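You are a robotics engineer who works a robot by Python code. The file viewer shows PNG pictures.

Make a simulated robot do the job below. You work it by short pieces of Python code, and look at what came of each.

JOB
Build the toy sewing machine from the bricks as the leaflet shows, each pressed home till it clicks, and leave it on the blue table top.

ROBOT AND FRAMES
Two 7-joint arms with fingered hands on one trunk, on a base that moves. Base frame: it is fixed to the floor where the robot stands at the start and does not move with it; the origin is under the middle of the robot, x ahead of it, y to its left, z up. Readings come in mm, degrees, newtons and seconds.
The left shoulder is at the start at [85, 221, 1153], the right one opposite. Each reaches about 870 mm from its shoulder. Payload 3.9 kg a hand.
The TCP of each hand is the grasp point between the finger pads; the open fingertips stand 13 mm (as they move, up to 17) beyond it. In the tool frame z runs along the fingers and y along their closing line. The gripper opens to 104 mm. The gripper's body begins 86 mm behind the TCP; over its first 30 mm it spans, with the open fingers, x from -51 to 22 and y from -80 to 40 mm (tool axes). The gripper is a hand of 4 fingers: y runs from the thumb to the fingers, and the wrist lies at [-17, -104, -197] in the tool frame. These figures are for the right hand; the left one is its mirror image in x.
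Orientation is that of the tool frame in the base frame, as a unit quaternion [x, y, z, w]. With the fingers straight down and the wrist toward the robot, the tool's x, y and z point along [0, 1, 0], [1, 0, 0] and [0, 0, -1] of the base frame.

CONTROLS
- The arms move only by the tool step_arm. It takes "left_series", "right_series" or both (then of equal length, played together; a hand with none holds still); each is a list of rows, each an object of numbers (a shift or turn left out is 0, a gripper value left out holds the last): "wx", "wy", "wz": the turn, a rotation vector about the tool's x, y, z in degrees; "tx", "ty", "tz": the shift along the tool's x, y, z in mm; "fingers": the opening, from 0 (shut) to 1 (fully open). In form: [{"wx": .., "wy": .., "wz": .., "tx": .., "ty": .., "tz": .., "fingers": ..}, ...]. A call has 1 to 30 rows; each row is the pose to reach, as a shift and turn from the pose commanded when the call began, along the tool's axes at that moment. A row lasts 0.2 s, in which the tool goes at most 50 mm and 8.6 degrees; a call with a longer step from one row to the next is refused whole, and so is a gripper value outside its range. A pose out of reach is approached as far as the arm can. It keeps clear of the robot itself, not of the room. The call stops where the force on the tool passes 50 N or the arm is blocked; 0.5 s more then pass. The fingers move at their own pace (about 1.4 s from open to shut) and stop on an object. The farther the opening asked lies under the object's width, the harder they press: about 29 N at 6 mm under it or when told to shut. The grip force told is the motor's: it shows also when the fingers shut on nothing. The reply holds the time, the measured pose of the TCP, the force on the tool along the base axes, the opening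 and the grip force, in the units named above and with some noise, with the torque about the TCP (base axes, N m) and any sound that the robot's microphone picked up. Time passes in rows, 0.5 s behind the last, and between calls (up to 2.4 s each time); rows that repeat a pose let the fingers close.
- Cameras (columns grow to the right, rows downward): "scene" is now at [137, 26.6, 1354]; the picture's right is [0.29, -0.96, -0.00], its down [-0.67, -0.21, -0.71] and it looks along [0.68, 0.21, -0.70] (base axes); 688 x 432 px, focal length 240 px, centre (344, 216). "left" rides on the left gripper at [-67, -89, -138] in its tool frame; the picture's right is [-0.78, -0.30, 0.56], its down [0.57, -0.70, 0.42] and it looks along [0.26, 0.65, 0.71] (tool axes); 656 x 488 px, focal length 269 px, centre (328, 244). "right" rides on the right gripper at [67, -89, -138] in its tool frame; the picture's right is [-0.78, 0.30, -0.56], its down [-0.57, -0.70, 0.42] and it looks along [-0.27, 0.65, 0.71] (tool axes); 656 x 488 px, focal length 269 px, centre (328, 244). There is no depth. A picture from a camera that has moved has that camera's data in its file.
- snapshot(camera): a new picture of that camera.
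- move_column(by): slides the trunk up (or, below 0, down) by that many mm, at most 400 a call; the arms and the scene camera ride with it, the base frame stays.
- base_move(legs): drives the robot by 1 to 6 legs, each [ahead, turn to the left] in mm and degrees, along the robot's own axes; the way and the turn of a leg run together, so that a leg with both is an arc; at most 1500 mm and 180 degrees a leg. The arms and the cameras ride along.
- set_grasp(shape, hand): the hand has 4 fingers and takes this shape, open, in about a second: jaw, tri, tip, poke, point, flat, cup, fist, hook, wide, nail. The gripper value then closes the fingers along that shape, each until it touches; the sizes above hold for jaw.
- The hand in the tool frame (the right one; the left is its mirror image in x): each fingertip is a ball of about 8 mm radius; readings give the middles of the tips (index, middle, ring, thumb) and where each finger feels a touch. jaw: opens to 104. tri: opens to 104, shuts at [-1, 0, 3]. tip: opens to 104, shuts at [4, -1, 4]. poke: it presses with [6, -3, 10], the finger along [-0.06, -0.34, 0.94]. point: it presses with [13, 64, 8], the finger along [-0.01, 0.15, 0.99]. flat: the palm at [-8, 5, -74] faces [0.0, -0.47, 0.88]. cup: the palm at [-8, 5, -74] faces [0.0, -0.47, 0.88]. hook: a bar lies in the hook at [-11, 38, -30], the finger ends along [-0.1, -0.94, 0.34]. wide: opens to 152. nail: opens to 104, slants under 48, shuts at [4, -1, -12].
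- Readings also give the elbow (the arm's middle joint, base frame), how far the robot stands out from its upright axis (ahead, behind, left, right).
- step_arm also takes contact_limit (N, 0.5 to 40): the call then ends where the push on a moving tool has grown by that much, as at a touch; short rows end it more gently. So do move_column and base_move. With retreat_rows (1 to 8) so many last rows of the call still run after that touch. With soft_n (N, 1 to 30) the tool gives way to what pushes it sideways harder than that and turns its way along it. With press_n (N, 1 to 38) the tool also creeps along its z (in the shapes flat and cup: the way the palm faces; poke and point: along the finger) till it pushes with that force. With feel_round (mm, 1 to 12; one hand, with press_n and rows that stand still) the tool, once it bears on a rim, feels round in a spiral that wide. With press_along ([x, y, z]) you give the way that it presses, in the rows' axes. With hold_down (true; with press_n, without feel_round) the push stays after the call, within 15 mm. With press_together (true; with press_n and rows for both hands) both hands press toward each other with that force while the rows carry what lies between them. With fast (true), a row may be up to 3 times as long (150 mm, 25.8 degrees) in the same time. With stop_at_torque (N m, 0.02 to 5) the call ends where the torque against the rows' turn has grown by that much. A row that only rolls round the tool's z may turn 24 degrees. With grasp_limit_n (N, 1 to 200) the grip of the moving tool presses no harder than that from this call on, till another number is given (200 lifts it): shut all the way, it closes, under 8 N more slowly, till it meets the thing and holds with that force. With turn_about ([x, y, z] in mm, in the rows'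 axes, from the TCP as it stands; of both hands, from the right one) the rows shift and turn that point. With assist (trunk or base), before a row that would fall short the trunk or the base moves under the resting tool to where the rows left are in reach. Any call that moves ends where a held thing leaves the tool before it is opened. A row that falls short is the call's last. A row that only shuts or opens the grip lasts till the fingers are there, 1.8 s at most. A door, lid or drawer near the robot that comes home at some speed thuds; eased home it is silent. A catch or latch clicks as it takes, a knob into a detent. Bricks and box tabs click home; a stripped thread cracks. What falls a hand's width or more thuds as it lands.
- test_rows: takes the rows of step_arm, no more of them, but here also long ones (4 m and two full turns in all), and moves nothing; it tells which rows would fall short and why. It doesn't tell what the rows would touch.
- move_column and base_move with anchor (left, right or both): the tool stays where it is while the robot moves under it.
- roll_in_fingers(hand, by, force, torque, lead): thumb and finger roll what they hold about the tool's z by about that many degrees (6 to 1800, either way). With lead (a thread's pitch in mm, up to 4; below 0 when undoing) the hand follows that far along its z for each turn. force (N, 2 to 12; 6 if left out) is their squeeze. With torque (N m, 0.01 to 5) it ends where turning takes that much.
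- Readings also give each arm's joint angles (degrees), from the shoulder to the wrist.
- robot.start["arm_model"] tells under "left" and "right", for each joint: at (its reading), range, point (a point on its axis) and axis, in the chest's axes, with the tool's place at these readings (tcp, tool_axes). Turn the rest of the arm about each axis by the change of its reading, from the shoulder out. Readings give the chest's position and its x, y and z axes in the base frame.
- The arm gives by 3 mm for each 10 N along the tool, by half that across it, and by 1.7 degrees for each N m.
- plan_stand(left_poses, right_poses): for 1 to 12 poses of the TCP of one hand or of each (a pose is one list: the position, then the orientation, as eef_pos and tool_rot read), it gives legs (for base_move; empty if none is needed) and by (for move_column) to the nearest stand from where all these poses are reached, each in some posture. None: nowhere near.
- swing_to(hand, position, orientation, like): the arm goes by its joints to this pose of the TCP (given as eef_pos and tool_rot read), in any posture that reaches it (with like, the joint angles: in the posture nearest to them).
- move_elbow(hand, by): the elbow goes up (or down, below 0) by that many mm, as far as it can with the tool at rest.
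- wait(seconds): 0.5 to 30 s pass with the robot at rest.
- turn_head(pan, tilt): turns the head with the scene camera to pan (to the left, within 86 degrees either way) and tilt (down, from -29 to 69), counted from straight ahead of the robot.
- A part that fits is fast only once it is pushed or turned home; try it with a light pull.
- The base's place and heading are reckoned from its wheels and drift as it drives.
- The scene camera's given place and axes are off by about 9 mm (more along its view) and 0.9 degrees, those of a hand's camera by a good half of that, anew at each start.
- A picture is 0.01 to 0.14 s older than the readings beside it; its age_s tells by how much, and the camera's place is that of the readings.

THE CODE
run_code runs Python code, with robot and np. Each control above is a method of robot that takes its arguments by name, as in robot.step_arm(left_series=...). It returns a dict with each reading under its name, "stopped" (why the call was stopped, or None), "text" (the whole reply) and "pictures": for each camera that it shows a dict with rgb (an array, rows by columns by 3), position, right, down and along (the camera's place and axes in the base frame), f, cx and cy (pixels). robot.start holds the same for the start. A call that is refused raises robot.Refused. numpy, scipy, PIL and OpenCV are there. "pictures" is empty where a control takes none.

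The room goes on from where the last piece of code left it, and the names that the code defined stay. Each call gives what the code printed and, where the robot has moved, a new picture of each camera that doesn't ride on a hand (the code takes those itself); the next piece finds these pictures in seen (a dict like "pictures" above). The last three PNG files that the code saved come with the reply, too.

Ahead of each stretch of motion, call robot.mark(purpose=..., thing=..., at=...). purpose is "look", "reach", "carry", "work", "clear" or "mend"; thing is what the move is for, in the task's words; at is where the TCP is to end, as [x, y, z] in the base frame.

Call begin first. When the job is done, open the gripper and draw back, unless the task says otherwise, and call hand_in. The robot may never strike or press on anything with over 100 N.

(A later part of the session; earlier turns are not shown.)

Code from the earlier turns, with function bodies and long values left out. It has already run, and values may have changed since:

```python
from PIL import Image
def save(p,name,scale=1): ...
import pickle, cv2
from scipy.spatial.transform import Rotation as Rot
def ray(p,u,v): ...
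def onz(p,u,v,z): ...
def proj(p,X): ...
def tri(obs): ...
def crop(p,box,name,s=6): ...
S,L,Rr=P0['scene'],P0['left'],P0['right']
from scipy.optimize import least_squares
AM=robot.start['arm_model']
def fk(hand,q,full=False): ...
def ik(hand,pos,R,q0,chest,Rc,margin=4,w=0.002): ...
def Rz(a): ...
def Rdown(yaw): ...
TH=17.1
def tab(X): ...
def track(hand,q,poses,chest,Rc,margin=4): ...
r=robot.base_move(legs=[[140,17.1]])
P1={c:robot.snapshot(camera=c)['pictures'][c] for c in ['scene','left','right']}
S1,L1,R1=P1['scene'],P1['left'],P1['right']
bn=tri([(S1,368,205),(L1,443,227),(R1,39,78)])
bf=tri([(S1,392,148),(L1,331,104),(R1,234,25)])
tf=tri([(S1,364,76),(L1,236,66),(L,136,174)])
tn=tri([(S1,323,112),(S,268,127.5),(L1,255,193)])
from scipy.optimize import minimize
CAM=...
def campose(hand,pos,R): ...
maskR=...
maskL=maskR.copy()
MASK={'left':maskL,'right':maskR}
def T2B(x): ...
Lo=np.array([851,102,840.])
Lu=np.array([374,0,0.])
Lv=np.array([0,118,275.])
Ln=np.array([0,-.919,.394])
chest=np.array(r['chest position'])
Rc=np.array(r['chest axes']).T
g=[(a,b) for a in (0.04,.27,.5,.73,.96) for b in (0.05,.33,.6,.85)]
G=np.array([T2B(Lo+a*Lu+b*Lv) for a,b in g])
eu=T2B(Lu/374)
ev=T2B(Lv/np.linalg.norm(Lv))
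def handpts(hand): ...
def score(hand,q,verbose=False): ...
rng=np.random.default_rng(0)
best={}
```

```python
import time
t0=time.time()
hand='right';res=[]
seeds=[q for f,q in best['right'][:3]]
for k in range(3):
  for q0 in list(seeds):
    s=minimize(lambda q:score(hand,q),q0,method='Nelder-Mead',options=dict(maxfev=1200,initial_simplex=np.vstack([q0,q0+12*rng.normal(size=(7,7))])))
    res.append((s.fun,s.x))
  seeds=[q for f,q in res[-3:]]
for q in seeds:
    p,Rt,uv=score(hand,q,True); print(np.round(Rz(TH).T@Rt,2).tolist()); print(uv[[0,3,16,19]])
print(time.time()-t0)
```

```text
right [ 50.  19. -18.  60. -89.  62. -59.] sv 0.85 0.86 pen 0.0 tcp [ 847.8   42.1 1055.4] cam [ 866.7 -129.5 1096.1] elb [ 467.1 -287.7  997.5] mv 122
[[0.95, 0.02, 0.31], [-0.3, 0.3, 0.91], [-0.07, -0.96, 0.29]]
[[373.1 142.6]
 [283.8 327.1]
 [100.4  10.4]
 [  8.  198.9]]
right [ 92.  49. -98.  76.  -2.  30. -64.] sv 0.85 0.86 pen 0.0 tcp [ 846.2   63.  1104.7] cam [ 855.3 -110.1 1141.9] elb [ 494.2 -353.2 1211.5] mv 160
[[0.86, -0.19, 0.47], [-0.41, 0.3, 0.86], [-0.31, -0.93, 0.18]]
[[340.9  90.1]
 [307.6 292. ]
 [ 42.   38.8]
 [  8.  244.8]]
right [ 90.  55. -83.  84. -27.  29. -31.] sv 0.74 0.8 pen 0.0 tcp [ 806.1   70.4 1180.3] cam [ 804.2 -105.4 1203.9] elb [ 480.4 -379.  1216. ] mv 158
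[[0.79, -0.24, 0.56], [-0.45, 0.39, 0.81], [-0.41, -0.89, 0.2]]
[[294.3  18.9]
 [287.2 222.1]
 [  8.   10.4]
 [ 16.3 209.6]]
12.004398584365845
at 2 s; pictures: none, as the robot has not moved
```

```python
Rnow=Rot.from_quat(r['right_tool_rot']).as_matrix()
def ang(Ra,Rb): return np.degrees(np.linalg.norm(Rot.from_matrix(Ra.T@Rb).as_rotvec()))
for lim in (50,70,90):
    def sc2(q):
        p,Rt=fk('right',q); return score('right',q)+0.03*max(0,ang(Rnow,Rc@Rt)-lim)
    q0=np.array([70,55,-60,70,-80,40,-130.])
    for k in range(4):
        s=minimize(sc2,q0,method='Nelder-Mead',options=dict(maxfev=900,initial_simplex=np.vstack([q0,q0+14*rng.normal(size=(7,7))]))); q0=s.x
    p,Rt,uv=score('right',q0,True); print(lim,ang(Rnow,Rt),np.round(Rz(TH).T@Rt,2).T.tolist()); print(uv[[0,3,16,19]].tolist())
    best[lim]=q0
```

```text
right [  75.   25.  -32.   26.  -92.   66. -160.] sv 0.34 0.69 pen 0.0 tcp [ 898.9  -33.3 1016.7] cam [ 860.   -93.7 1178.8] elb [ 516.4 -271.9 1118.3] mv 109
50 49.999998862907525 [[0.16, 0.69, 0.71], [0.95, 0.08, -0.29], [-0.26, 0.72, -0.64]]
[[256.9981471508061, 334.93692166131706], [8.000024495145112, 245.5723037628767], [335.1511235353832, 144.89527375455071], [220.64492116070994, 8.000002432228825]]
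right [  71.   38.  -52.   29.  -64.   73. -146.] sv 0.44 0.69 pen 0.0 tcp [ 873.9 -124.1 1005.6] cam [ 881.7 -208.9 1161.2] elb [ 501.6 -333.8 1115.6] mv 104
70 69.99999606386935 [[0.54, 0.5, 0.68], [0.79, -0.01, -0.62], [-0.3, 0.86, -0.4]]
[[245.03111375069543, 295.80191926744396], [8.000184775366904, 305.1315531390614], [251.52173639183485, 94.45606769521396], [56.00715941885386, 10.041285819365129]]
right [  72.   22.  -39.   27.  -78.   69. -118.] sv 0.53 0.82 pen 0.0 tcp [ 879.1   16.  1011.5] cam [ 907.1  -96.9 1145.4] elb [ 513.1 -264.6 1097.4] mv 112
90 89.99999965431486 [[0.8, 0.25, 0.55], [0.58, -0.04, -0.82], [-0.19, 0.97, -0.18]]
[[348.97711798083526, 276.8952179996971], [132.9338117898687, 372.05979949354], [260.93599497401704, 38.219631876600516], [8.92077962234822, 10.707569102150757]]
at 2 s; pictures: none, as the robot has not moved
```

```python
qL=seeds[0]; qn=np.array(r['right_joint angles'])
for t in np.linspace(0,1,6):
    p,Rt,pts=fk('right',qn+(qL-qn)*t,True); p=chest+Rc@p; Rt=Rc@Rt
    H=(p+handpts('right')@Rt.T)@Rz(TH)
    print(tab(p),H[:,2].min().round(),((H-Lo)@Ln).min().round(),tab(chest+Rc@pts[3]))
robot.mark(purpose="look",thing="leaflet",at=p.tolist())
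r=robot.swing_to(hand='right',position=p.tolist(),orientation=Rot.from_matrix(Rt).as_quat().tolist(),like=qL.tolist())
print(r['text'])
def snap(c,n=1):
    ps=[robot.snapshot(camera=c)['pictures'][c] for i in range(n)]
    p=dict(ps[-1]); p['rgb']=np.clip(np.mean([q['rgb'].astype(float) for q in ps],0)+.5,0,255).astype(np.uint8)
    for k in ('position','right','down','along'): p[k]=np.mean([q[k] for q in ps],0)
    return p
LF=snap('right',8); save(LF,'right.png',2)
```

```text
[ 692.6 -266.5 1047.3] 1035.0 392.0 [ 334.9 -508.3 1191.9]
[ 735.2 -192.4 1060.7] 1022.0 324.0 [ 382.3 -486.5 1147.7]
[ 771.7 -126.2 1076.6] 1008.0 277.0 [ 420.8 -451.5 1103.4]
[ 804.2  -68.7 1086.1] 998.0 232.0 [ 448.5 -404.9 1062. ]
[ 831.5  -15.5 1080.6] 985.0 150.0 [ 464.1 -349.4 1025.8]
[ 847.8   42.1 1055.4] 953.0 70.0 [ 467.1 -287.7  997.5]
t: 4.4
left_eef_pos: [610.0, 405.0, 1102.7]
left_tool_rot: [0.591, 0.807, 0.0, 0.0]
left_wrist_force: [-0.7, 0.1, 0.2]
left_moment: [-0.02, 0.01, 0.02]
left_opening: 103.7
left_gripper_force: 0.2
left_shape: jaw
left_fingertips: [[-12.8, 58.9, 2.5], [10.4, 59.6, 4.4], [34.9, 59.8, 0.6], [-0.3, -59.6, 0.9]]
left_joint angles: [46.9, 59.7, -17.3, 122.5, 58.0, -101.9, 49.4]
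left_elbow: [260.0, 518.8, 1084.0]
right_eef_pos: [797.3, 289.5, 1053.9]
right_tool_rot: [-0.595, 0.029, 0.019, 0.803]
right_wrist_force: [0.3, 0.6, 0.4]
right_moment: [0.03, 0.01, 0.0]
right_opening: 103.4
right_gripper_force: 0.1
right_shape: jaw
right_fingertips: [[12.0, 59.2, 3.0], [-11.5, 59.4, 4.1], [-35.2, 59.4, 0.0], [0.4, -61.0, 1.0]]
right_joint angles: [55.5, 31.4, -39.8, 61.7, -64.7, 50.7, -61.5]
right_elbow: [553.1, -176.1, 1031.7]
trunk travel left (down, up): [-600.0, 340.0]
robot x, y, heading: [141.0, 20.7, 17.2]
stands out: [736.0, 235.0, 519.0, 393.0]
chest position: [141.0, 22.6, 1145.4]
chest axes: [[0.9536, 0.301, 0.0], [-0.301, 0.9536, 0.0001], [0.0001, 0.0, 1.0]]
head pan, tilt: [17.1, 44.6]
at 4 s; pictures: scene, right.png
```

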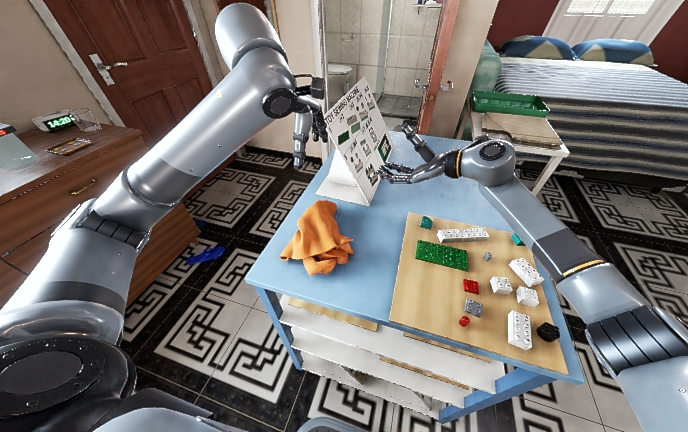

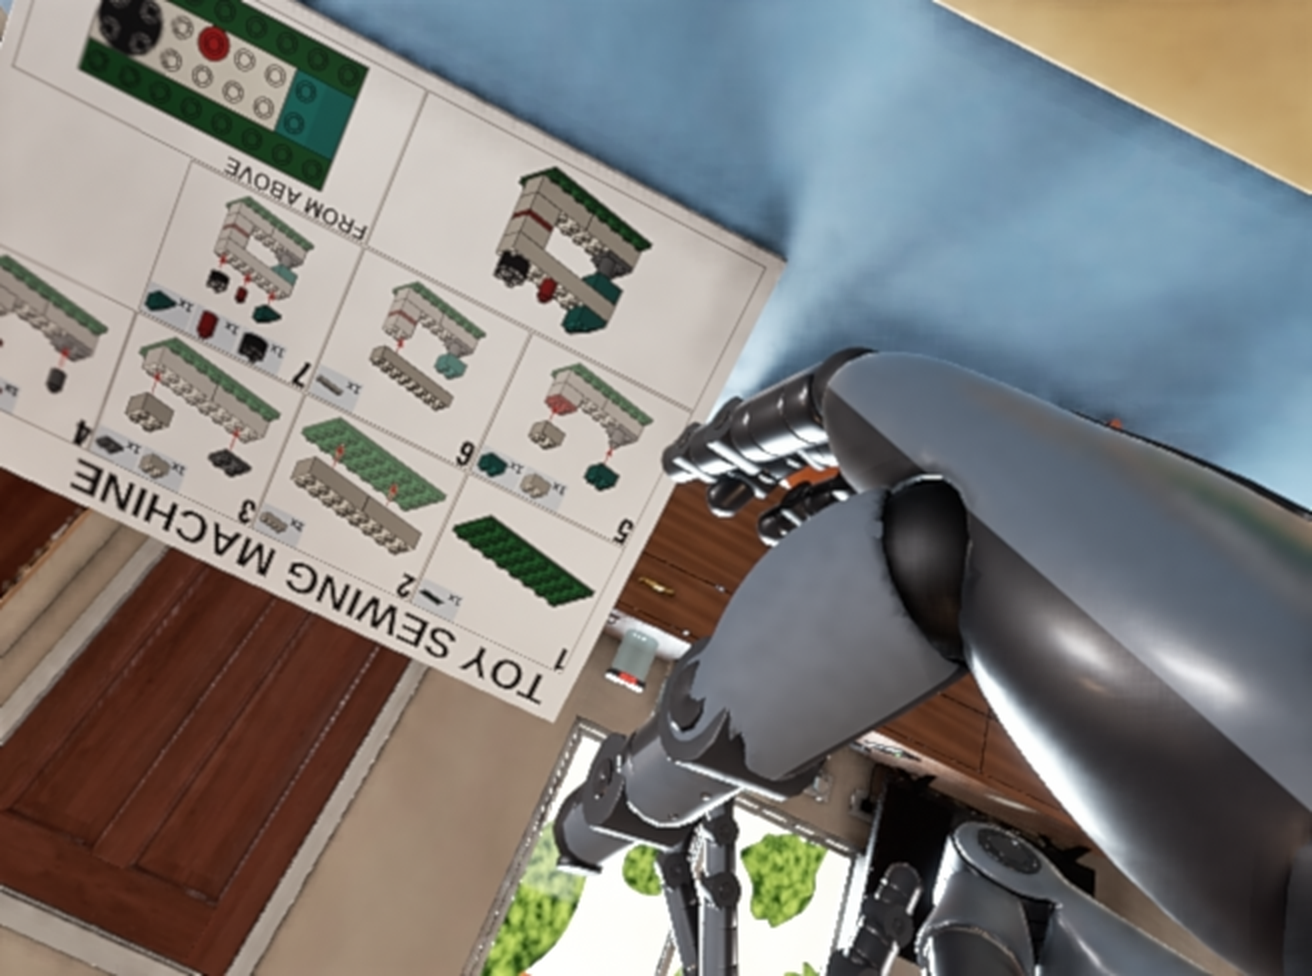

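```python
LF=snap('right',24)
def onplane(p,u,v,o,n):
    c,d=ray(p,u,v); return c+d*((o-c)@n)/(d@n)
# corners
print(tri([(LF,393,130),(S1,368,205),(L1,443,227),(R1,39,78)]))
for uv in [(393,130),(277,361),(7,33),(213,46)]:
    X=tab(onplane(LF,*uv,T2B(Lo),T2B(Ln))); print(X,(X-Lo)@(Lv/np.linalg.norm(Lv)))
def rect(p,a0,a1,b0,b1,s,name=None,o=None):
    a,b=np.meshgrid(np.arange(a0,a1,1/s),np.arange(b1,b0,-1/s))
    X=T2B(Lo)+a[...,None]*eu+b[...,None]*ev
    uv=proj(p,X).astype(np.float32)
    im=cv2.remap(p['rgb'],uv[...,0]-.5,uv[...,1]-.5,cv2.INTER_LANCZOS4)
    im=np.clip(255*(im/205.)**0.8,0,255).astype(np.uint8)
    if name: Image.fromarray(im).save(name)
    return im
rect(LF,-10,420,-10,330,3.5,'a.png');
```

```text
(array([784.8, 346.9, 837.9]), [array([-3.6,  3.9]), array([ 1.8, -0.5]), array([0.1, 4.3]), array([3.2, 2.7])])
[850.4  98.7 832.2] -8.460421121094072
[ 856.3  217.1 1108.4] 292.004035735084
[1292.7  135.4  917.9] 84.7285673962265
[1078.3  100.3  836. ] -4.393100359255183
at 4 s; pictures: a.png
```

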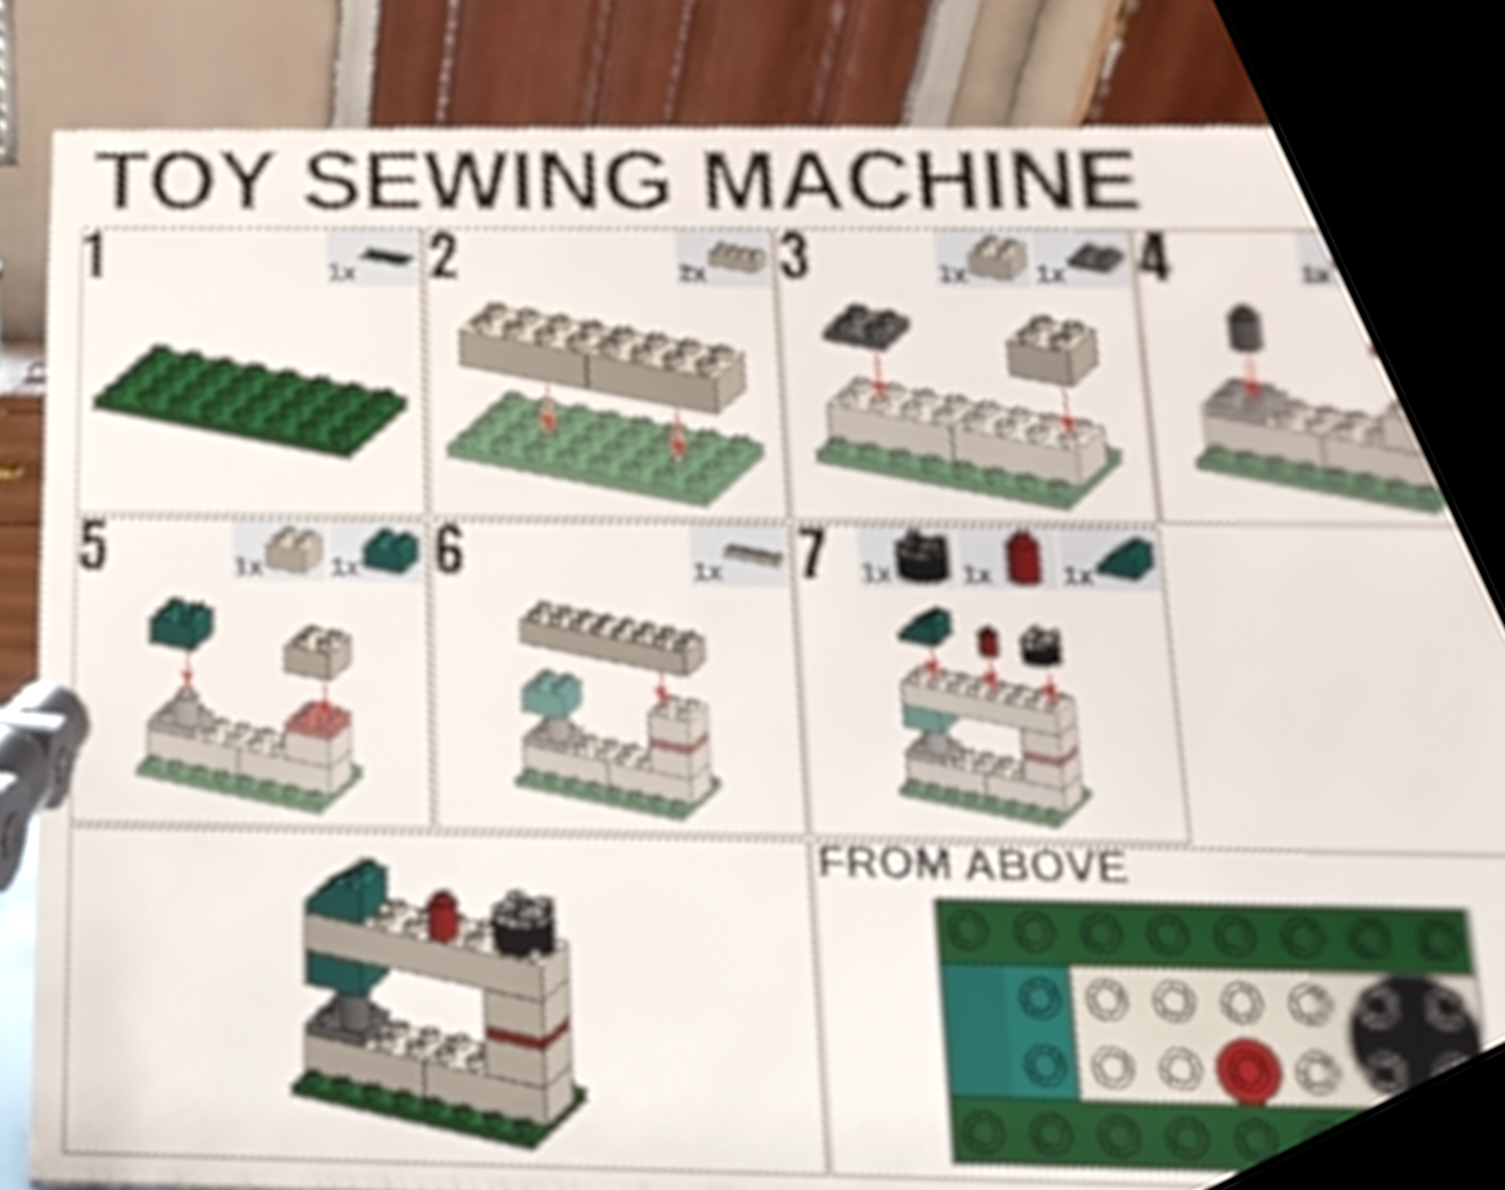

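```python
rect(LF,62,172,-5,95,12,'a.png');
rect(LF,215,410,175,262,8,'b.png');
rect(LF,15,210,85,175,8,'c.png');
```

```text
at 4 s; pictures: a.png, b.png, c.png
```

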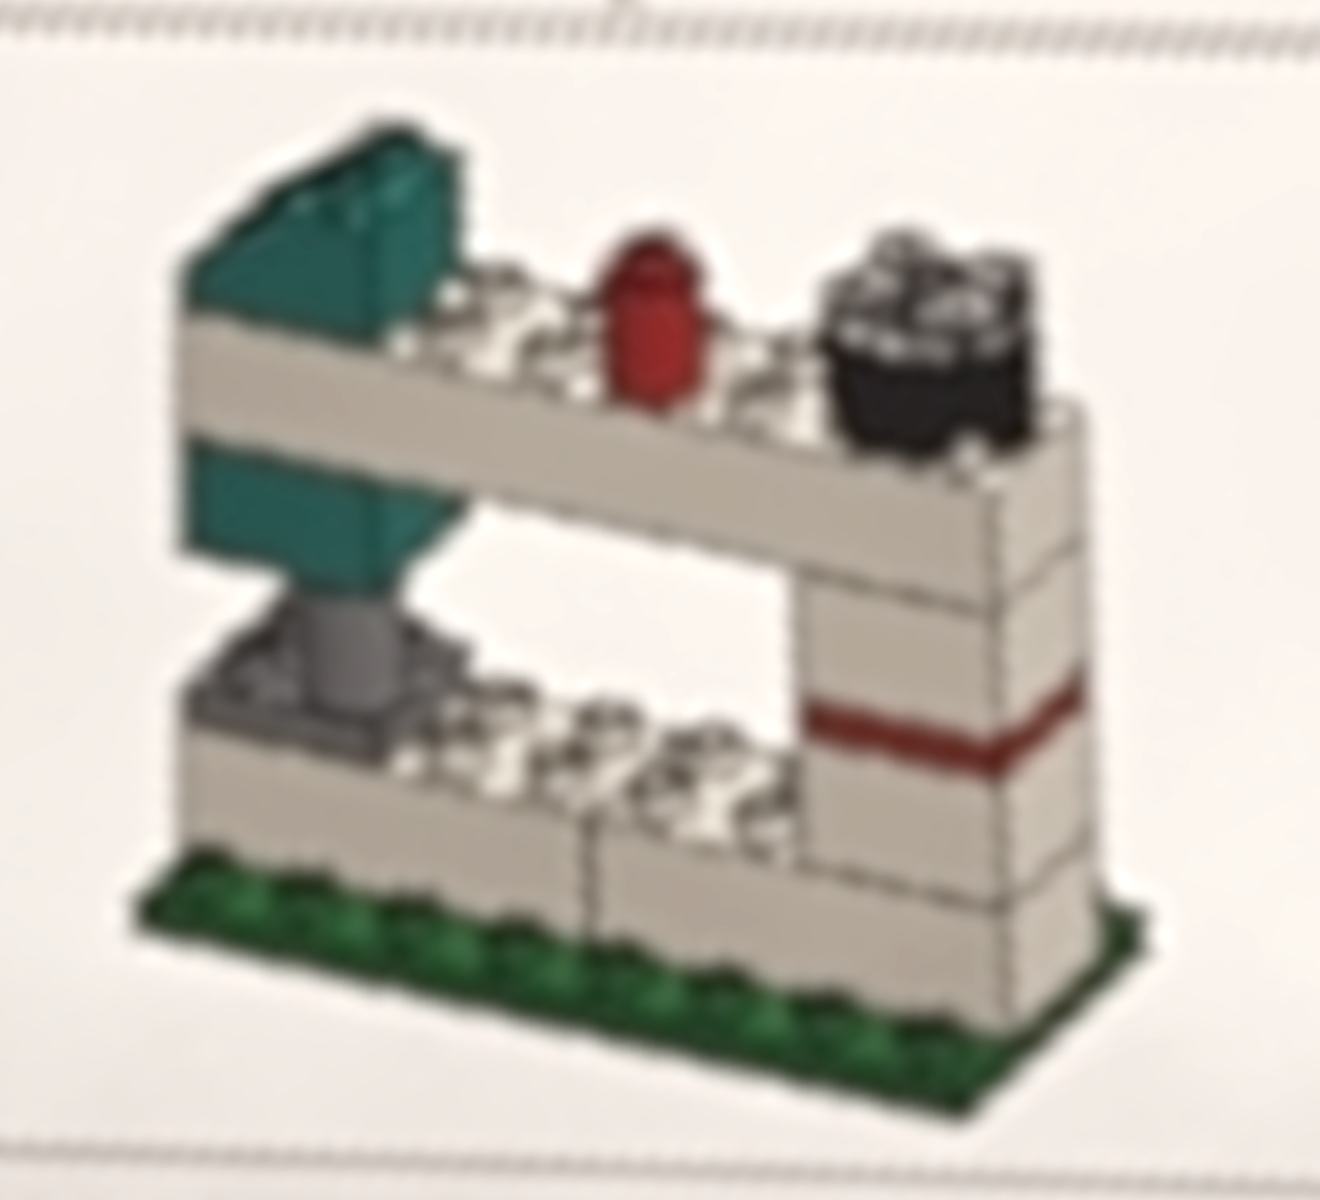

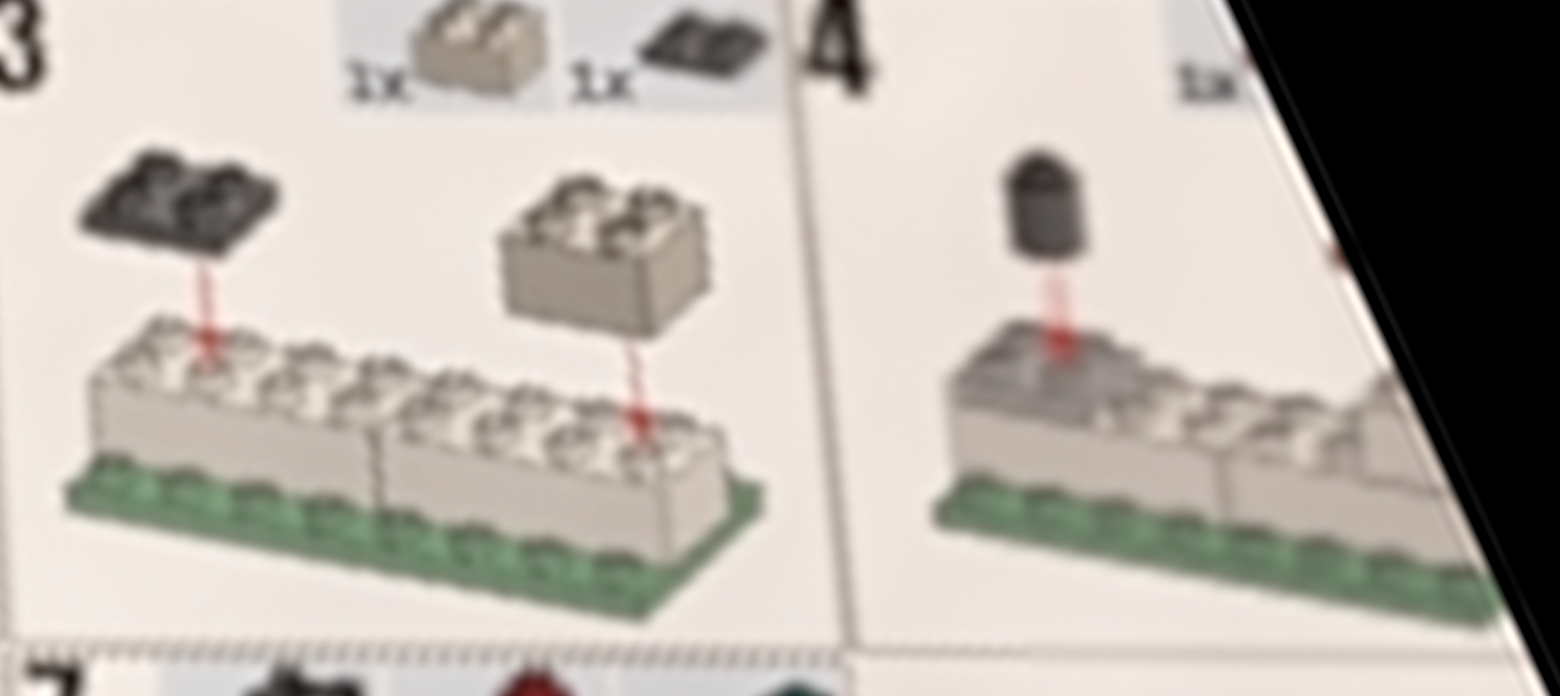

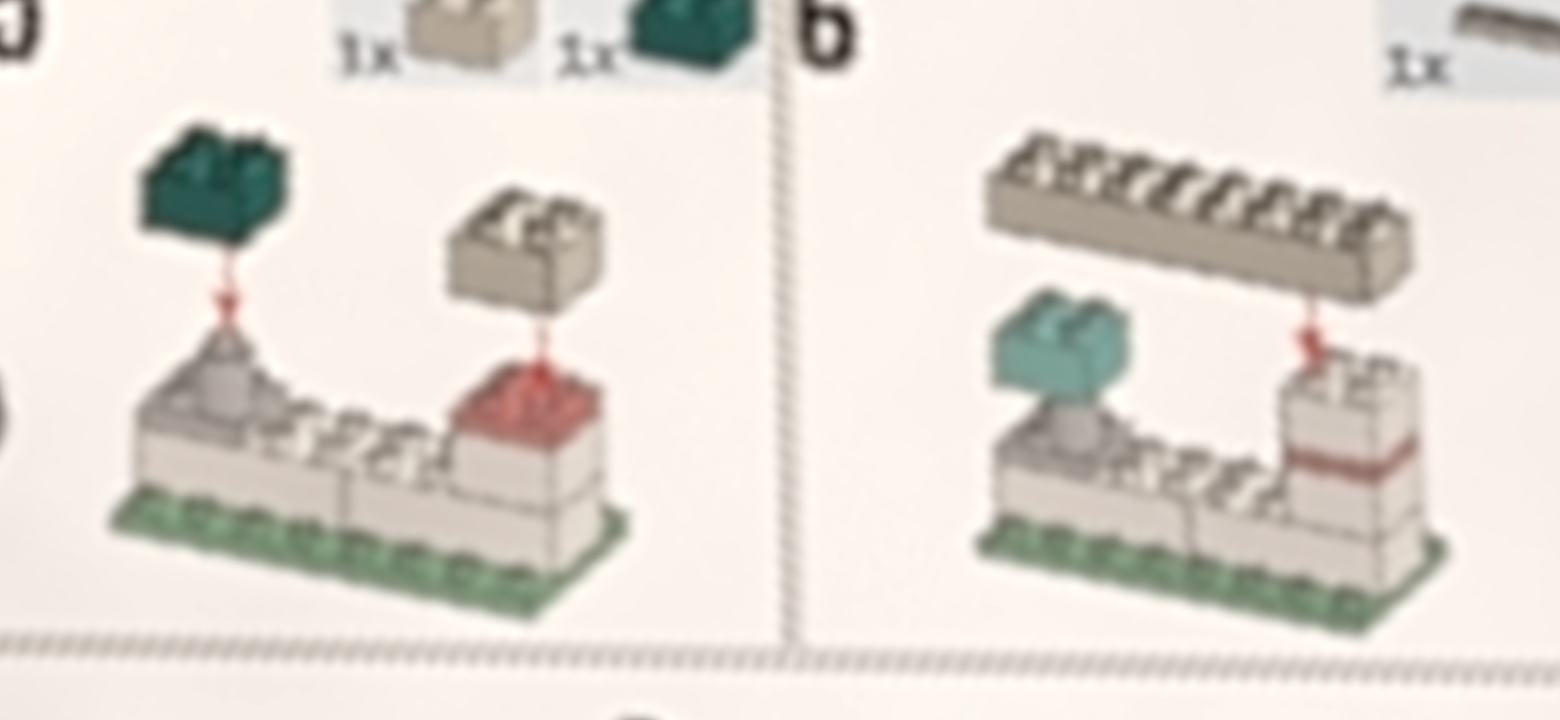

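```python
crop(R1,(20,150,290,340),'a.png',5)
crop(R1,(40,260,345,488),'b.png',5)
crop(Rr,(0,90,270,280),'c.png',5)
```

```text
at 4 s; pictures: a.png, b.png, c.png
```

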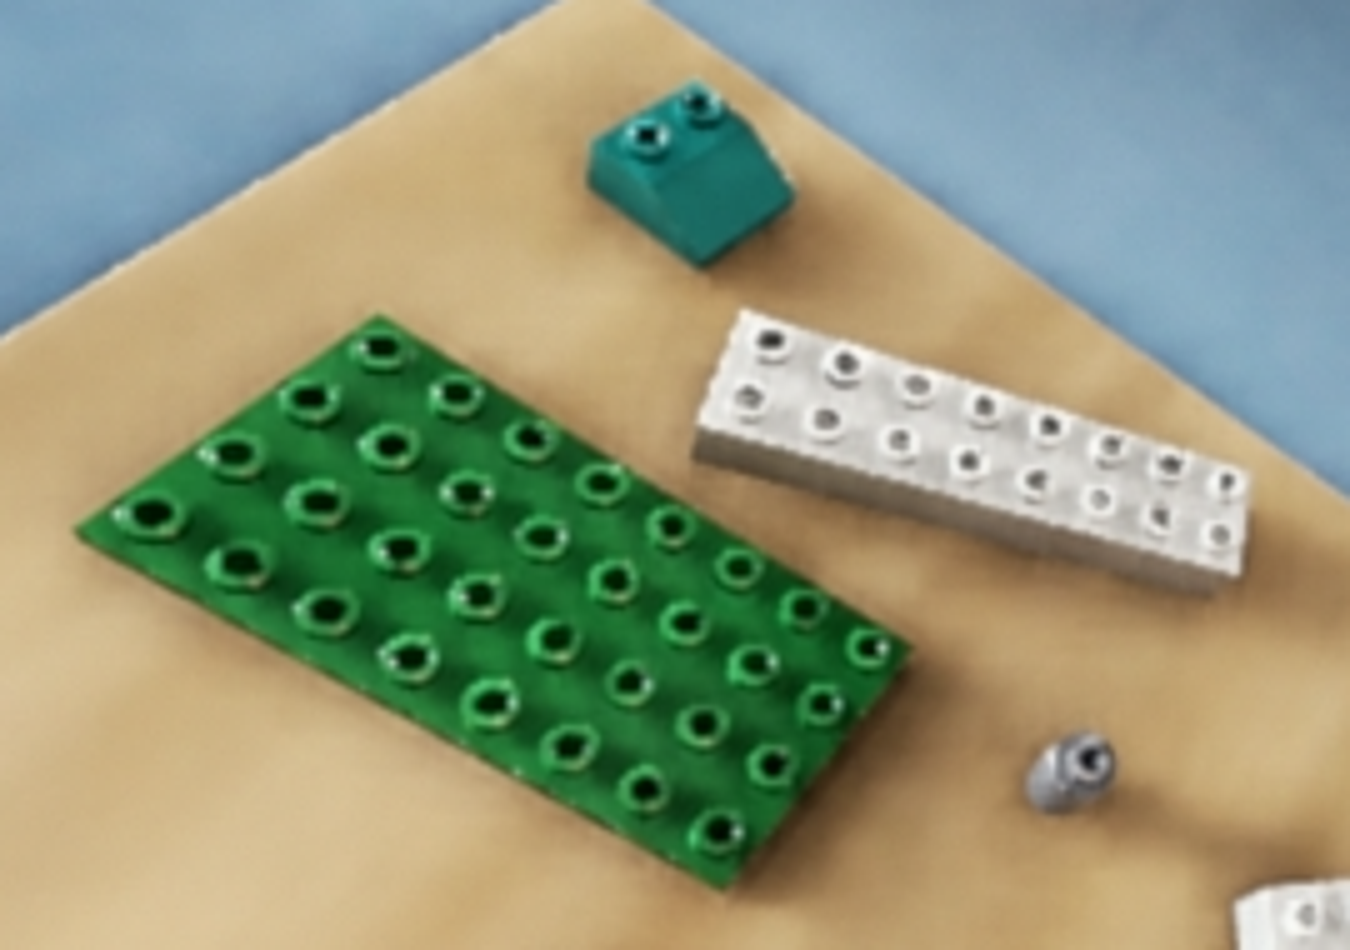

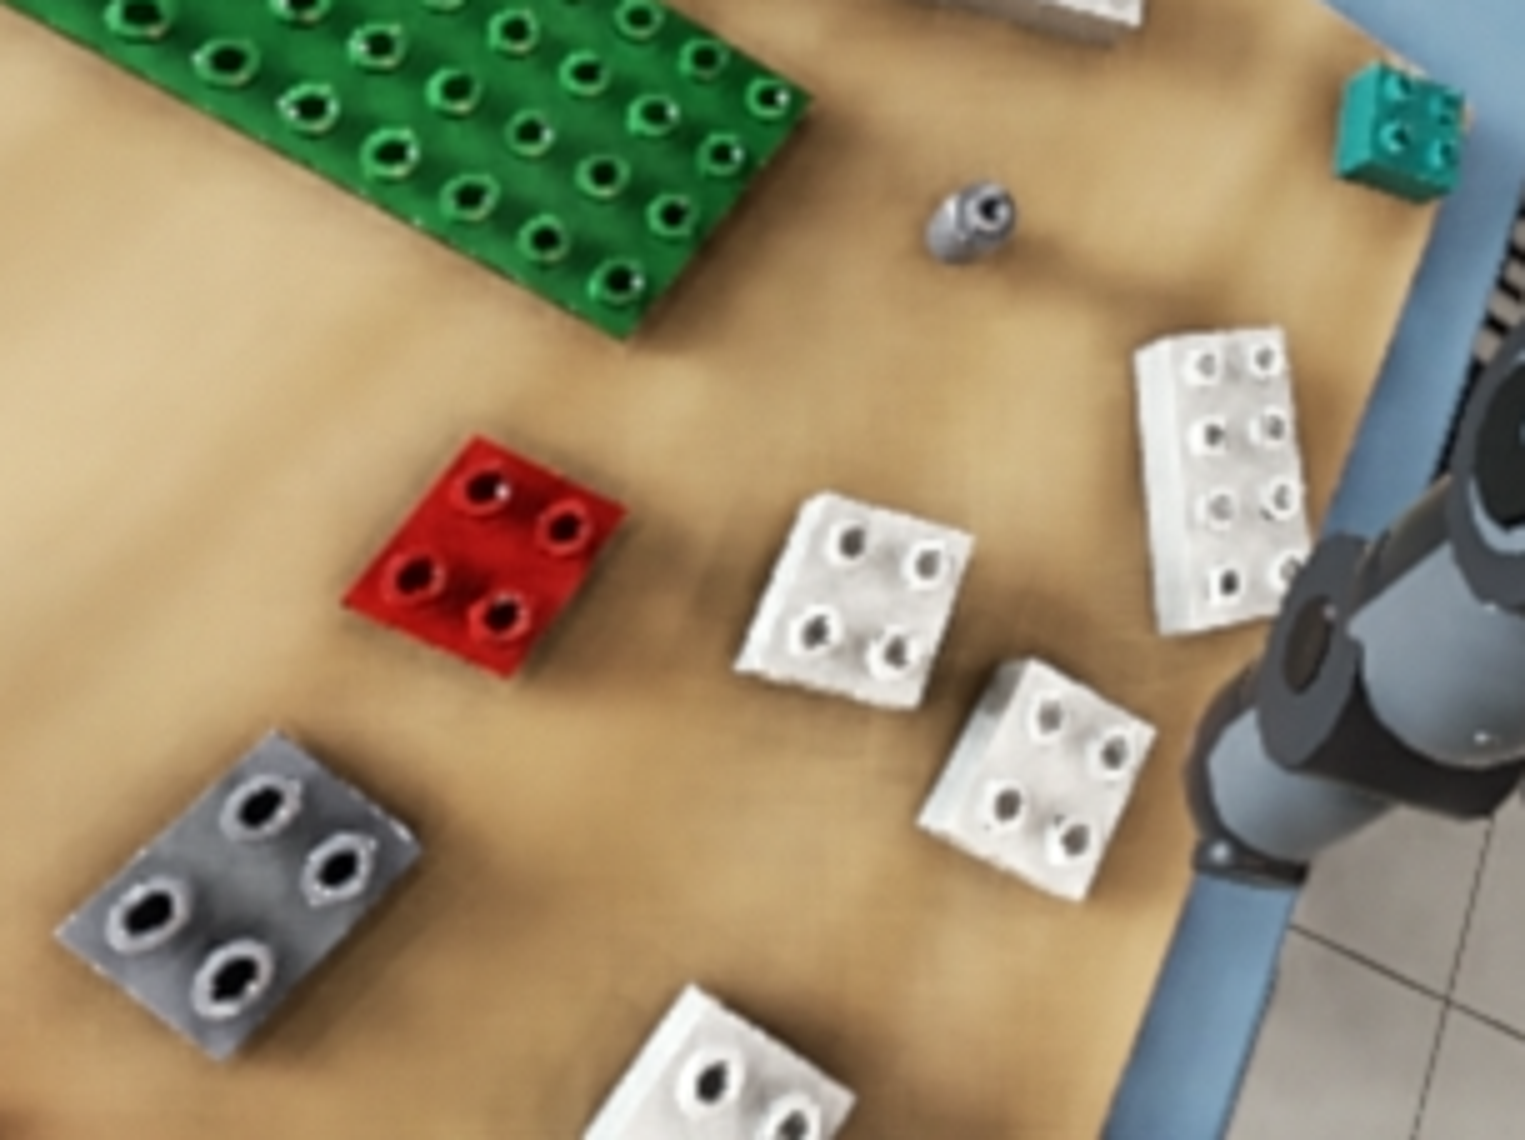

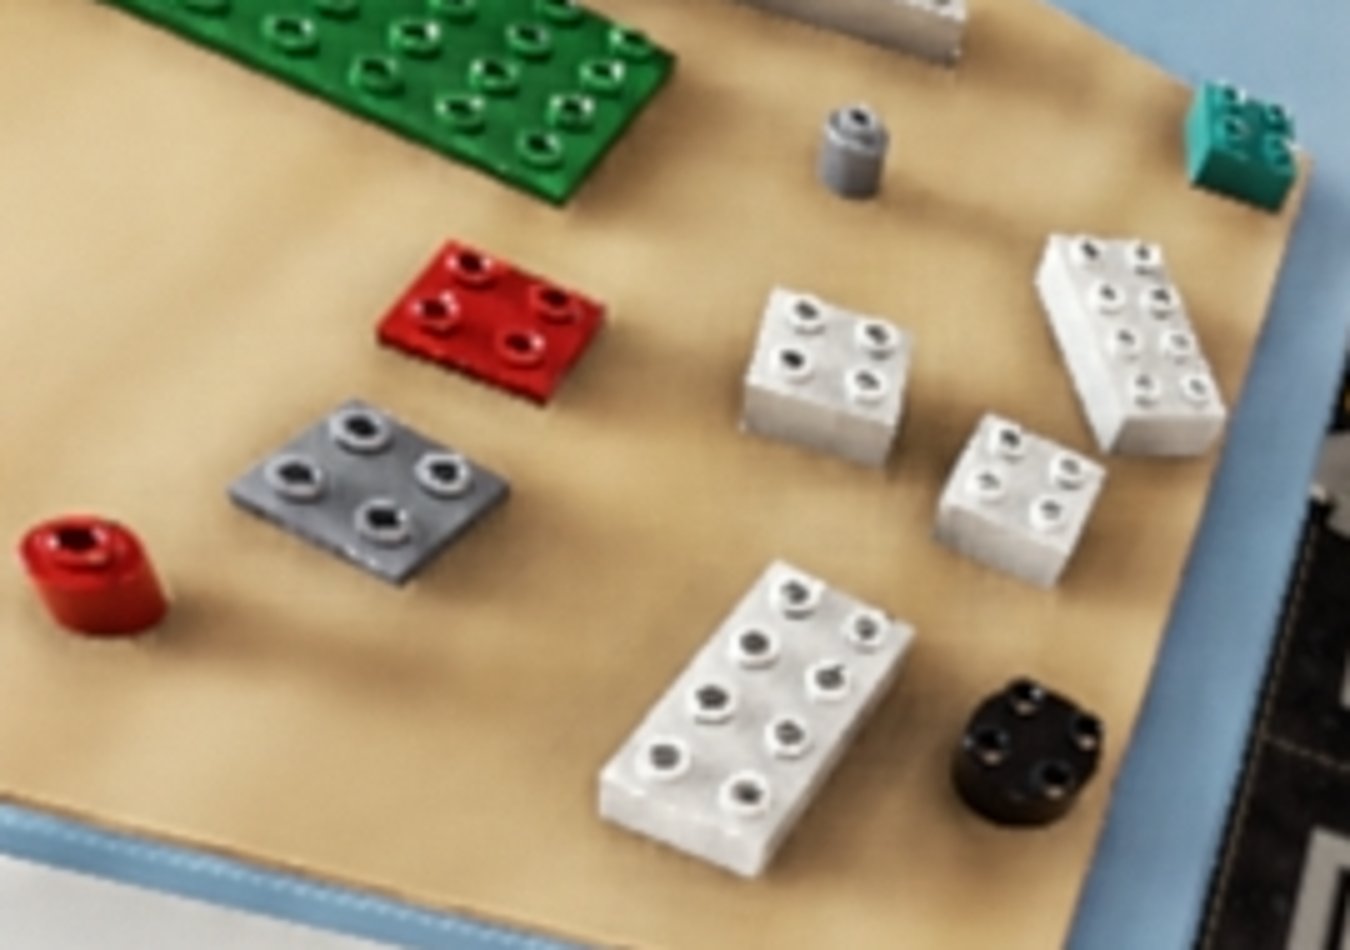

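```python
RT=Rz(TH)
def toT(p):
    q=dict(p)
    for k in ('position','right','down','along'): q[k]=RT.T@np.array(p[k],float)
    return q
def c5(x,y,ox,oy): return (x/5+ox,y/5+oy)
R1t,R0t,L0t,S1t,S0t,L1t=[toT(p) for p in (R1,Rr,L,S1,S,L1)]
man1={'green':[c5(*a,20,150) for a in [(152,513),(381,346),(869,648),(718,831)]],
 'w28':[c5(*a,20,150) for a in [(749,398),(771,340),(1227,482),(1219,534)]],
 'slope':[c5(*a,20,150) for a in [(647,134),(699,102)]],
 'needle':[c5(1091,759,20,150)],
 'redp':[c5(*a,40,260) for a in [(414,577),(484,488),(564,527),(502,616)]],
 'greyp':[c5(*a,40,260) for a in [(149,914),(261,807),(339,869),(234,979)]],
 'w22a':[c5(*a,40,260) for a in [(817,633),(851,541),(927,564),(895,653)]],
 'w22b':[c5(*a,40,260) for a in [(1008,805),(1049,716),(1113,753),(1074,840)]],
 'w24a':[c5(*a,40,260) for a in [(1228,582),(1206,364),(1264,359),(1290,574)]],
 'teal':[c5(*a,40,260) for a in [(1398,136),(1403,89),(1447,105),(1443,151)]]}
man0={'redp':[c5(*a,0,90) for a in [(436,310),(470,263),(554,298),(523,344)]],
 'greyp':[c5(*a,0,90) for a in [(295,473),(360,427),(444,470),(384,519)]],
 'w22a':[c5(*a,0,90) for a in [(792,359),(806,312),(877,335),(867,381)]],
 'w22b':[c5(*a,0,90) for a in [(988,481),(1009,439),(1070,469),(1050,510)]],
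 'w24a':[c5(*a,0,90) for a in [(1145,386),(1089,250),(1143,253),(1197,387)]],
 'w24b':[c5(*a,0,90) for a in [(664,757),(795,594),(866,629),(746,793)]],
 'needle':[c5(858,118,0,90)],'spool':[c5(78,538,0,90)],
 'black':[c5(*a,0,90) for a in [(988,741),(1026,695),(1088,729),(1054,777)]]}
for k in man0:
    if k in man1:
        X=np.array([tri([(R1t,*a),(R0t,*b)])[0] for a,b in zip(man1[k],man0[k])])
        print(k,X.mean(0),np.linalg.norm(X-np.roll(X,1,0),axis=1),tri([(R1t,*man1[k][0]),(R0t,*man0[k][0])])[1])
for z in (845,850,855):
    X=np.array([onz(R1t,*a,z) for a in man1['green']]);print(z,X.mean(0),np.linalg.norm(X-np.roll(X,1,0),axis=1)/[7,3,7,3])
```

```text
redp [ 630.4 -195.7  863. ] [16.2 16.  15.9 16. ] [array([-2.3,  0.2]), array([2. , 0.2])]
greyp [ 577.6 -197.1  862.8] [16.2 16.1 16.  16.1] [array([-3.8,  0.6]), array([3. , 0.2])]
w22a [ 649.1 -258.9  875.7] [15.9 16.7 15.8 16.3] [array([-2.1,  0.2]), array([ 1.7, -0. ])]
w22b [ 636.1 -310.2  875.3] [15.8 16.3 16.2 16. ] [array([-1.9,  0.3]), array([ 1.5, -0.2])]
w24a [ 706.7 -321.6  876. ] [15.3 47.8 15.7 48.4] [array([-1.2,  0.1]), array([ 0.9, -0.2])]
needle [ 726.8 -237.8  877. ] [0.] [array([-1.9,  0. ]), array([1.7, 0. ])]
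845 [ 711.1 -124.9  845. ] [16.9 17.  17.  17. ]
850 [ 709.5 -126.   850. ] [16.7 16.8 16.7 16.7]
855 [ 707.9 -127.1  855. ] [16.4 16.5 16.5 16.5]
at 4 s; pictures: none, as the robot has not moved
```

```python
from scipy import ndimage as ndi
HB,HP,HS=19.2,6.4,3.4
# nx along local x (long), ny along local y ; origin: middle of the underside
SH=dict(green=(8,4,HP),w28=(8,2,HB),w24a=(4,2,HB),w24b=(4,2,HB),w22a=(2,2,HB),w22b=(2,2,HB),teal=(2,2,HB),slope=(2,2,HB),redp=(2,2,HP),greyp=(2,2,HP),black=(2,2,HB),needle=(1,1,HB),spool=(1,1,HB))
def studs(k):
    nx,ny,h=SH[k]
    s=np.array([[(i-(nx-1)/2)*16,(j-(ny-1)/2)*16,h+HS] for i in range(nx) for j in range(ny)])
    return s[s[:,0]>0] if k=='slope' else s
def wire(k):
    nx,ny,h=SH[k];a,b=nx*8-.1,ny*8-.1;E=[]
    th=np.linspace(0,2*np.pi,33)
    if k in('black','needle','spool'):
        for z in(0,h):E.append(np.c_[a*np.cos(th),a*np.sin(th),z+0*th])
    elif k=='slope':
        pr=[(-a,0),(a,0),(a,h),(0,h),(-a,3.4),(-a,0)]
        for y in(-b,b):E.append(np.array([(x,y,z) for x,z in pr]))
        for x,z in pr[:-1]:E.append(np.array([(x,-b,z),(x,b,z)]))
    else:
        c=[(-a,-b),(a,-b),(a,b),(-a,b),(-a,-b)]
        for z in(0,h):E.append(np.array([(x,y,z) for x,y in c]))
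        for x,y in c[:4]:E.append(np.array([(x,y,0),(x,y,h)]))
    for s in studs(k):E.append(s+np.c_[4.8*np.cos(th),4.8*np.sin(th),0*th])
    return E
def M4(R,t):
    M=np.eye(4);M[:3,:3]=R;M[:3,3]=t;return M
def P4(x,y,z,yaw): return M4(Rz(yaw),[x,y,z])
def ap(M,X): return np.asarray(X,float)@M[:3,:3].T+M[:3,3]
def yawof(M): return np.degrees(np.arctan2(M[1,0],M[0,0]))
def overlay(p,items,name,box=None,s=5,pts=None,gam=1.):
    if box is None:
        uv=np.vstack([proj(p,ap(M,e)) for k,M in items for e in wire(k)])
        H,W=p['rgb'].shape[:2]
        box=(int(max(0,uv[:,0].min()-15)),int(max(0,uv[:,1].min()-15)),int(min(W,uv[:,0].max()+15)),int(min(H,uv[:,1].max()+15)))
        s=int(max(2,min(10,1300/(box[2]-box[0]),1000/(box[3]-box[1]))))
    im=p['rgb'][box[1]:box[3],box[0]:box[2]]
    im=(255*(im/255.)**gam).astype(np.uint8)
    im=cv2.resize(im,None,fx=s,fy=s,interpolation=cv2.INTER_CUBIC)
    for k,M in items:
        for e in wire(k):
            uv=(proj(p,ap(M,e))-box[:2])*s-.5
            cv2.polylines(im,[np.round(uv*16).astype(np.int32)],False,(255,0,255),1,cv2.LINE_AA,4)
    if pts is not None:
        for u in pts: cv2.circle(im,tuple(np.round(((np.array(u)-box[:2])*s-.5)*16).astype(int).tolist()),32,(0,255,255),-1,cv2.LINE_AA,4)
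    Image.fromarray(im).save(name); return box,s
_g=np.arange(-10,10.01,.25);_GX,_GY=np.meshgrid(_g,_g);_k=np.arange(-4.5,4.51,.25);_rr=np.hypot(*np.meshgrid(_k,_k))
_K=(_rr<2.4)/(_rr<2.4).sum()*-1.+((_rr>3.1)&(_rr<4.5))/((_rr>3.1)&(_rr<4.5)).sum()
def findstuds(p,k,M,rad=3.,idx=None):
    g=np.log(p['rgb'].astype(np.float32).max(2)+25); out=[]
    H,W=g.shape
    for i,s in enumerate(studs(k)):
        if idx is not None and i not in idx: continue
        X=ap(M,np.stack([s[0]+_GX,s[1]+_GY,s[2]+0*_GX],-1)); uv=proj(p,X).astype(np.float32)
        c=uv[40,40]
        if not(5<c[0]<W-5 and 5<c[1]<H-5): continue
        pa=cv2.remap(g,uv[...,0]-.5,uv[...,1]-.5,cv2.INTER_CUBIC,borderMode=cv2.BORDER_REPLICATE)
        f=cv2.filter2D(pa,-1,_K.astype(np.float32)); f2=np.where(np.hypot(_GX,_GY)<=rad,f,-9)
        j=np.unravel_index(f2.argmax(),f.shape)
        if np.hypot(_GX[j],_GY[j])>rad-.3: continue
        w=np.maximum(0,f-0.8*f[j])*(np.hypot(_GX-_GX[j],_GY-_GY[j])<2.5)
        if f[j]<=0: continue
        d=np.array([(w*_GX).sum(),(w*_GY).sum(),0])/w.sum()
        out.append((i,proj(p,ap(M,s+d)),float(f[j])))
    return out
def fitflat(p,k,x,freez=False,rad=4.,idx=None,thr=0.1):
    x=np.array(x,float);S_=studs(k)
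    for it in range(3):
        det=[d for d in findstuds(p,k,P4(*x),rad if it==0 else 2.2,idx) if d[2]>thr]
        if not det: return x,None,[]
        I=[d[0] for d in det];U=np.array([d[1] for d in det]);x0=x.copy()
        def f(y): return np.r_[(proj(p,ap(P4(*y),S_[I]))-U).ravel(),(y[2]-x0[2])*(0.001 if freez else 100),(y[3]-x0[3])*1e-3]
        s=least_squares(f,x,loss='soft_l1',f_scale=.4);x=s.x
    return x,float(np.sqrt(np.mean(s.fun[:-2]**2))),det
ZB=853.
BP={}
def init_from(p,k,uvs):
    X=np.array([onz(p,*a,ZB+SH[k][2]+HS) for a in uvs]);c=X.mean(0)
    if len(X)==1: return [c[0],c[1],ZB,0]
    if k=='slope':
        d=X[1]-X[0];yaw=np.degrees(np.arctan2(d[1],d[0]))+90;c=c-Rz(yaw)@[8,0,0];return [c[0],c[1],ZB,yaw]
    d1=X[1]-X[0]+X[2]-X[3];d2=X[0]-X[3]+X[1]-X[2]
    d=d1 if np.linalg.norm(d1)>np.linalg.norm(d2)-4 else d2
    return [c[0],c[1],ZB,np.degrees(np.arctan2(d[1],d[0]))]
for k in SH:
    p,m=(R1t,man1) if k in man1 else (R0t,man0)
    x,e,det=fitflat(p,k,init_from(p,k,m[k]),freez=k in('green','w28'));BP[k]=x
    print(k,x,e and round(e,2),len(det),np.round([d[2] for d in det][:8],2).tolist())
overlay(R1t,[(k,P4(*BP[k])) for k in SH if k in man1],'a.png')
overlay(R0t,[(k,P4(*BP[k])) for k in SH if k not in('green','w28','slope')],'b.png')
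```

```text
green [ 705.3 -129.1  853.9   89.4] 0.12 32 [0.7, 0.68, 0.91, 0.93, 0.73, 0.74, 0.89, 0.9]
w28 [ 785.5 -181.9  853.8  110.6] 0.09 16 [0.41, 0.31, 0.5, 0.39, 0.37, 0.26, 0.6, 0.44]
w24a [ 707.8 -323.3  853.    33.6] 0.12 7 [0.61, 0.27, 0.23, 0.31, 0.41, 0.29, 0.23]
w24b [ 551.2 -278.4  853.    -8.6] 0.16 8 [0.57, 0.57, 0.52, 0.72, 0.57, 0.68, 0.41, 0.51]
w22a [ 649.9 -260.5  853.     9.9] 0.12 4 [0.48, 0.6, 0.43, 0.61]
w22b [ 636.9 -311.9  853.    -2. ] 0.08 4 [0.54, 0.6, 0.5, 0.38]
teal [ 818.8 -333.9  853.    15.8] 0.28 4 [0.24, 0.36, 0.22, 0.28]
slope [807.8 -83.7 853.   87.4] 0.09 2 [0.55, 0.73]
redp [ 631.3 -197.2  853.     0.2] 0.1 4 [0.89, 0.84, 0.8, 0.84]
greyp [ 578.5 -198.8  853.   -11.8] 0.08 4 [1.51, 1.49, 1.35, 1.42]
black [ 562.2 -332.   853.   -11.2] 0.37 4 [0.66, 0.66, 0.99, 0.98]
needle [ 728.3 -239.3  853.     0. ] 0.0 1 [0.73]
spool [ 536.  -172.5  853.     0. ] 0.0 1 [0.79]
at 4 s; pictures: a.png, b.png
```

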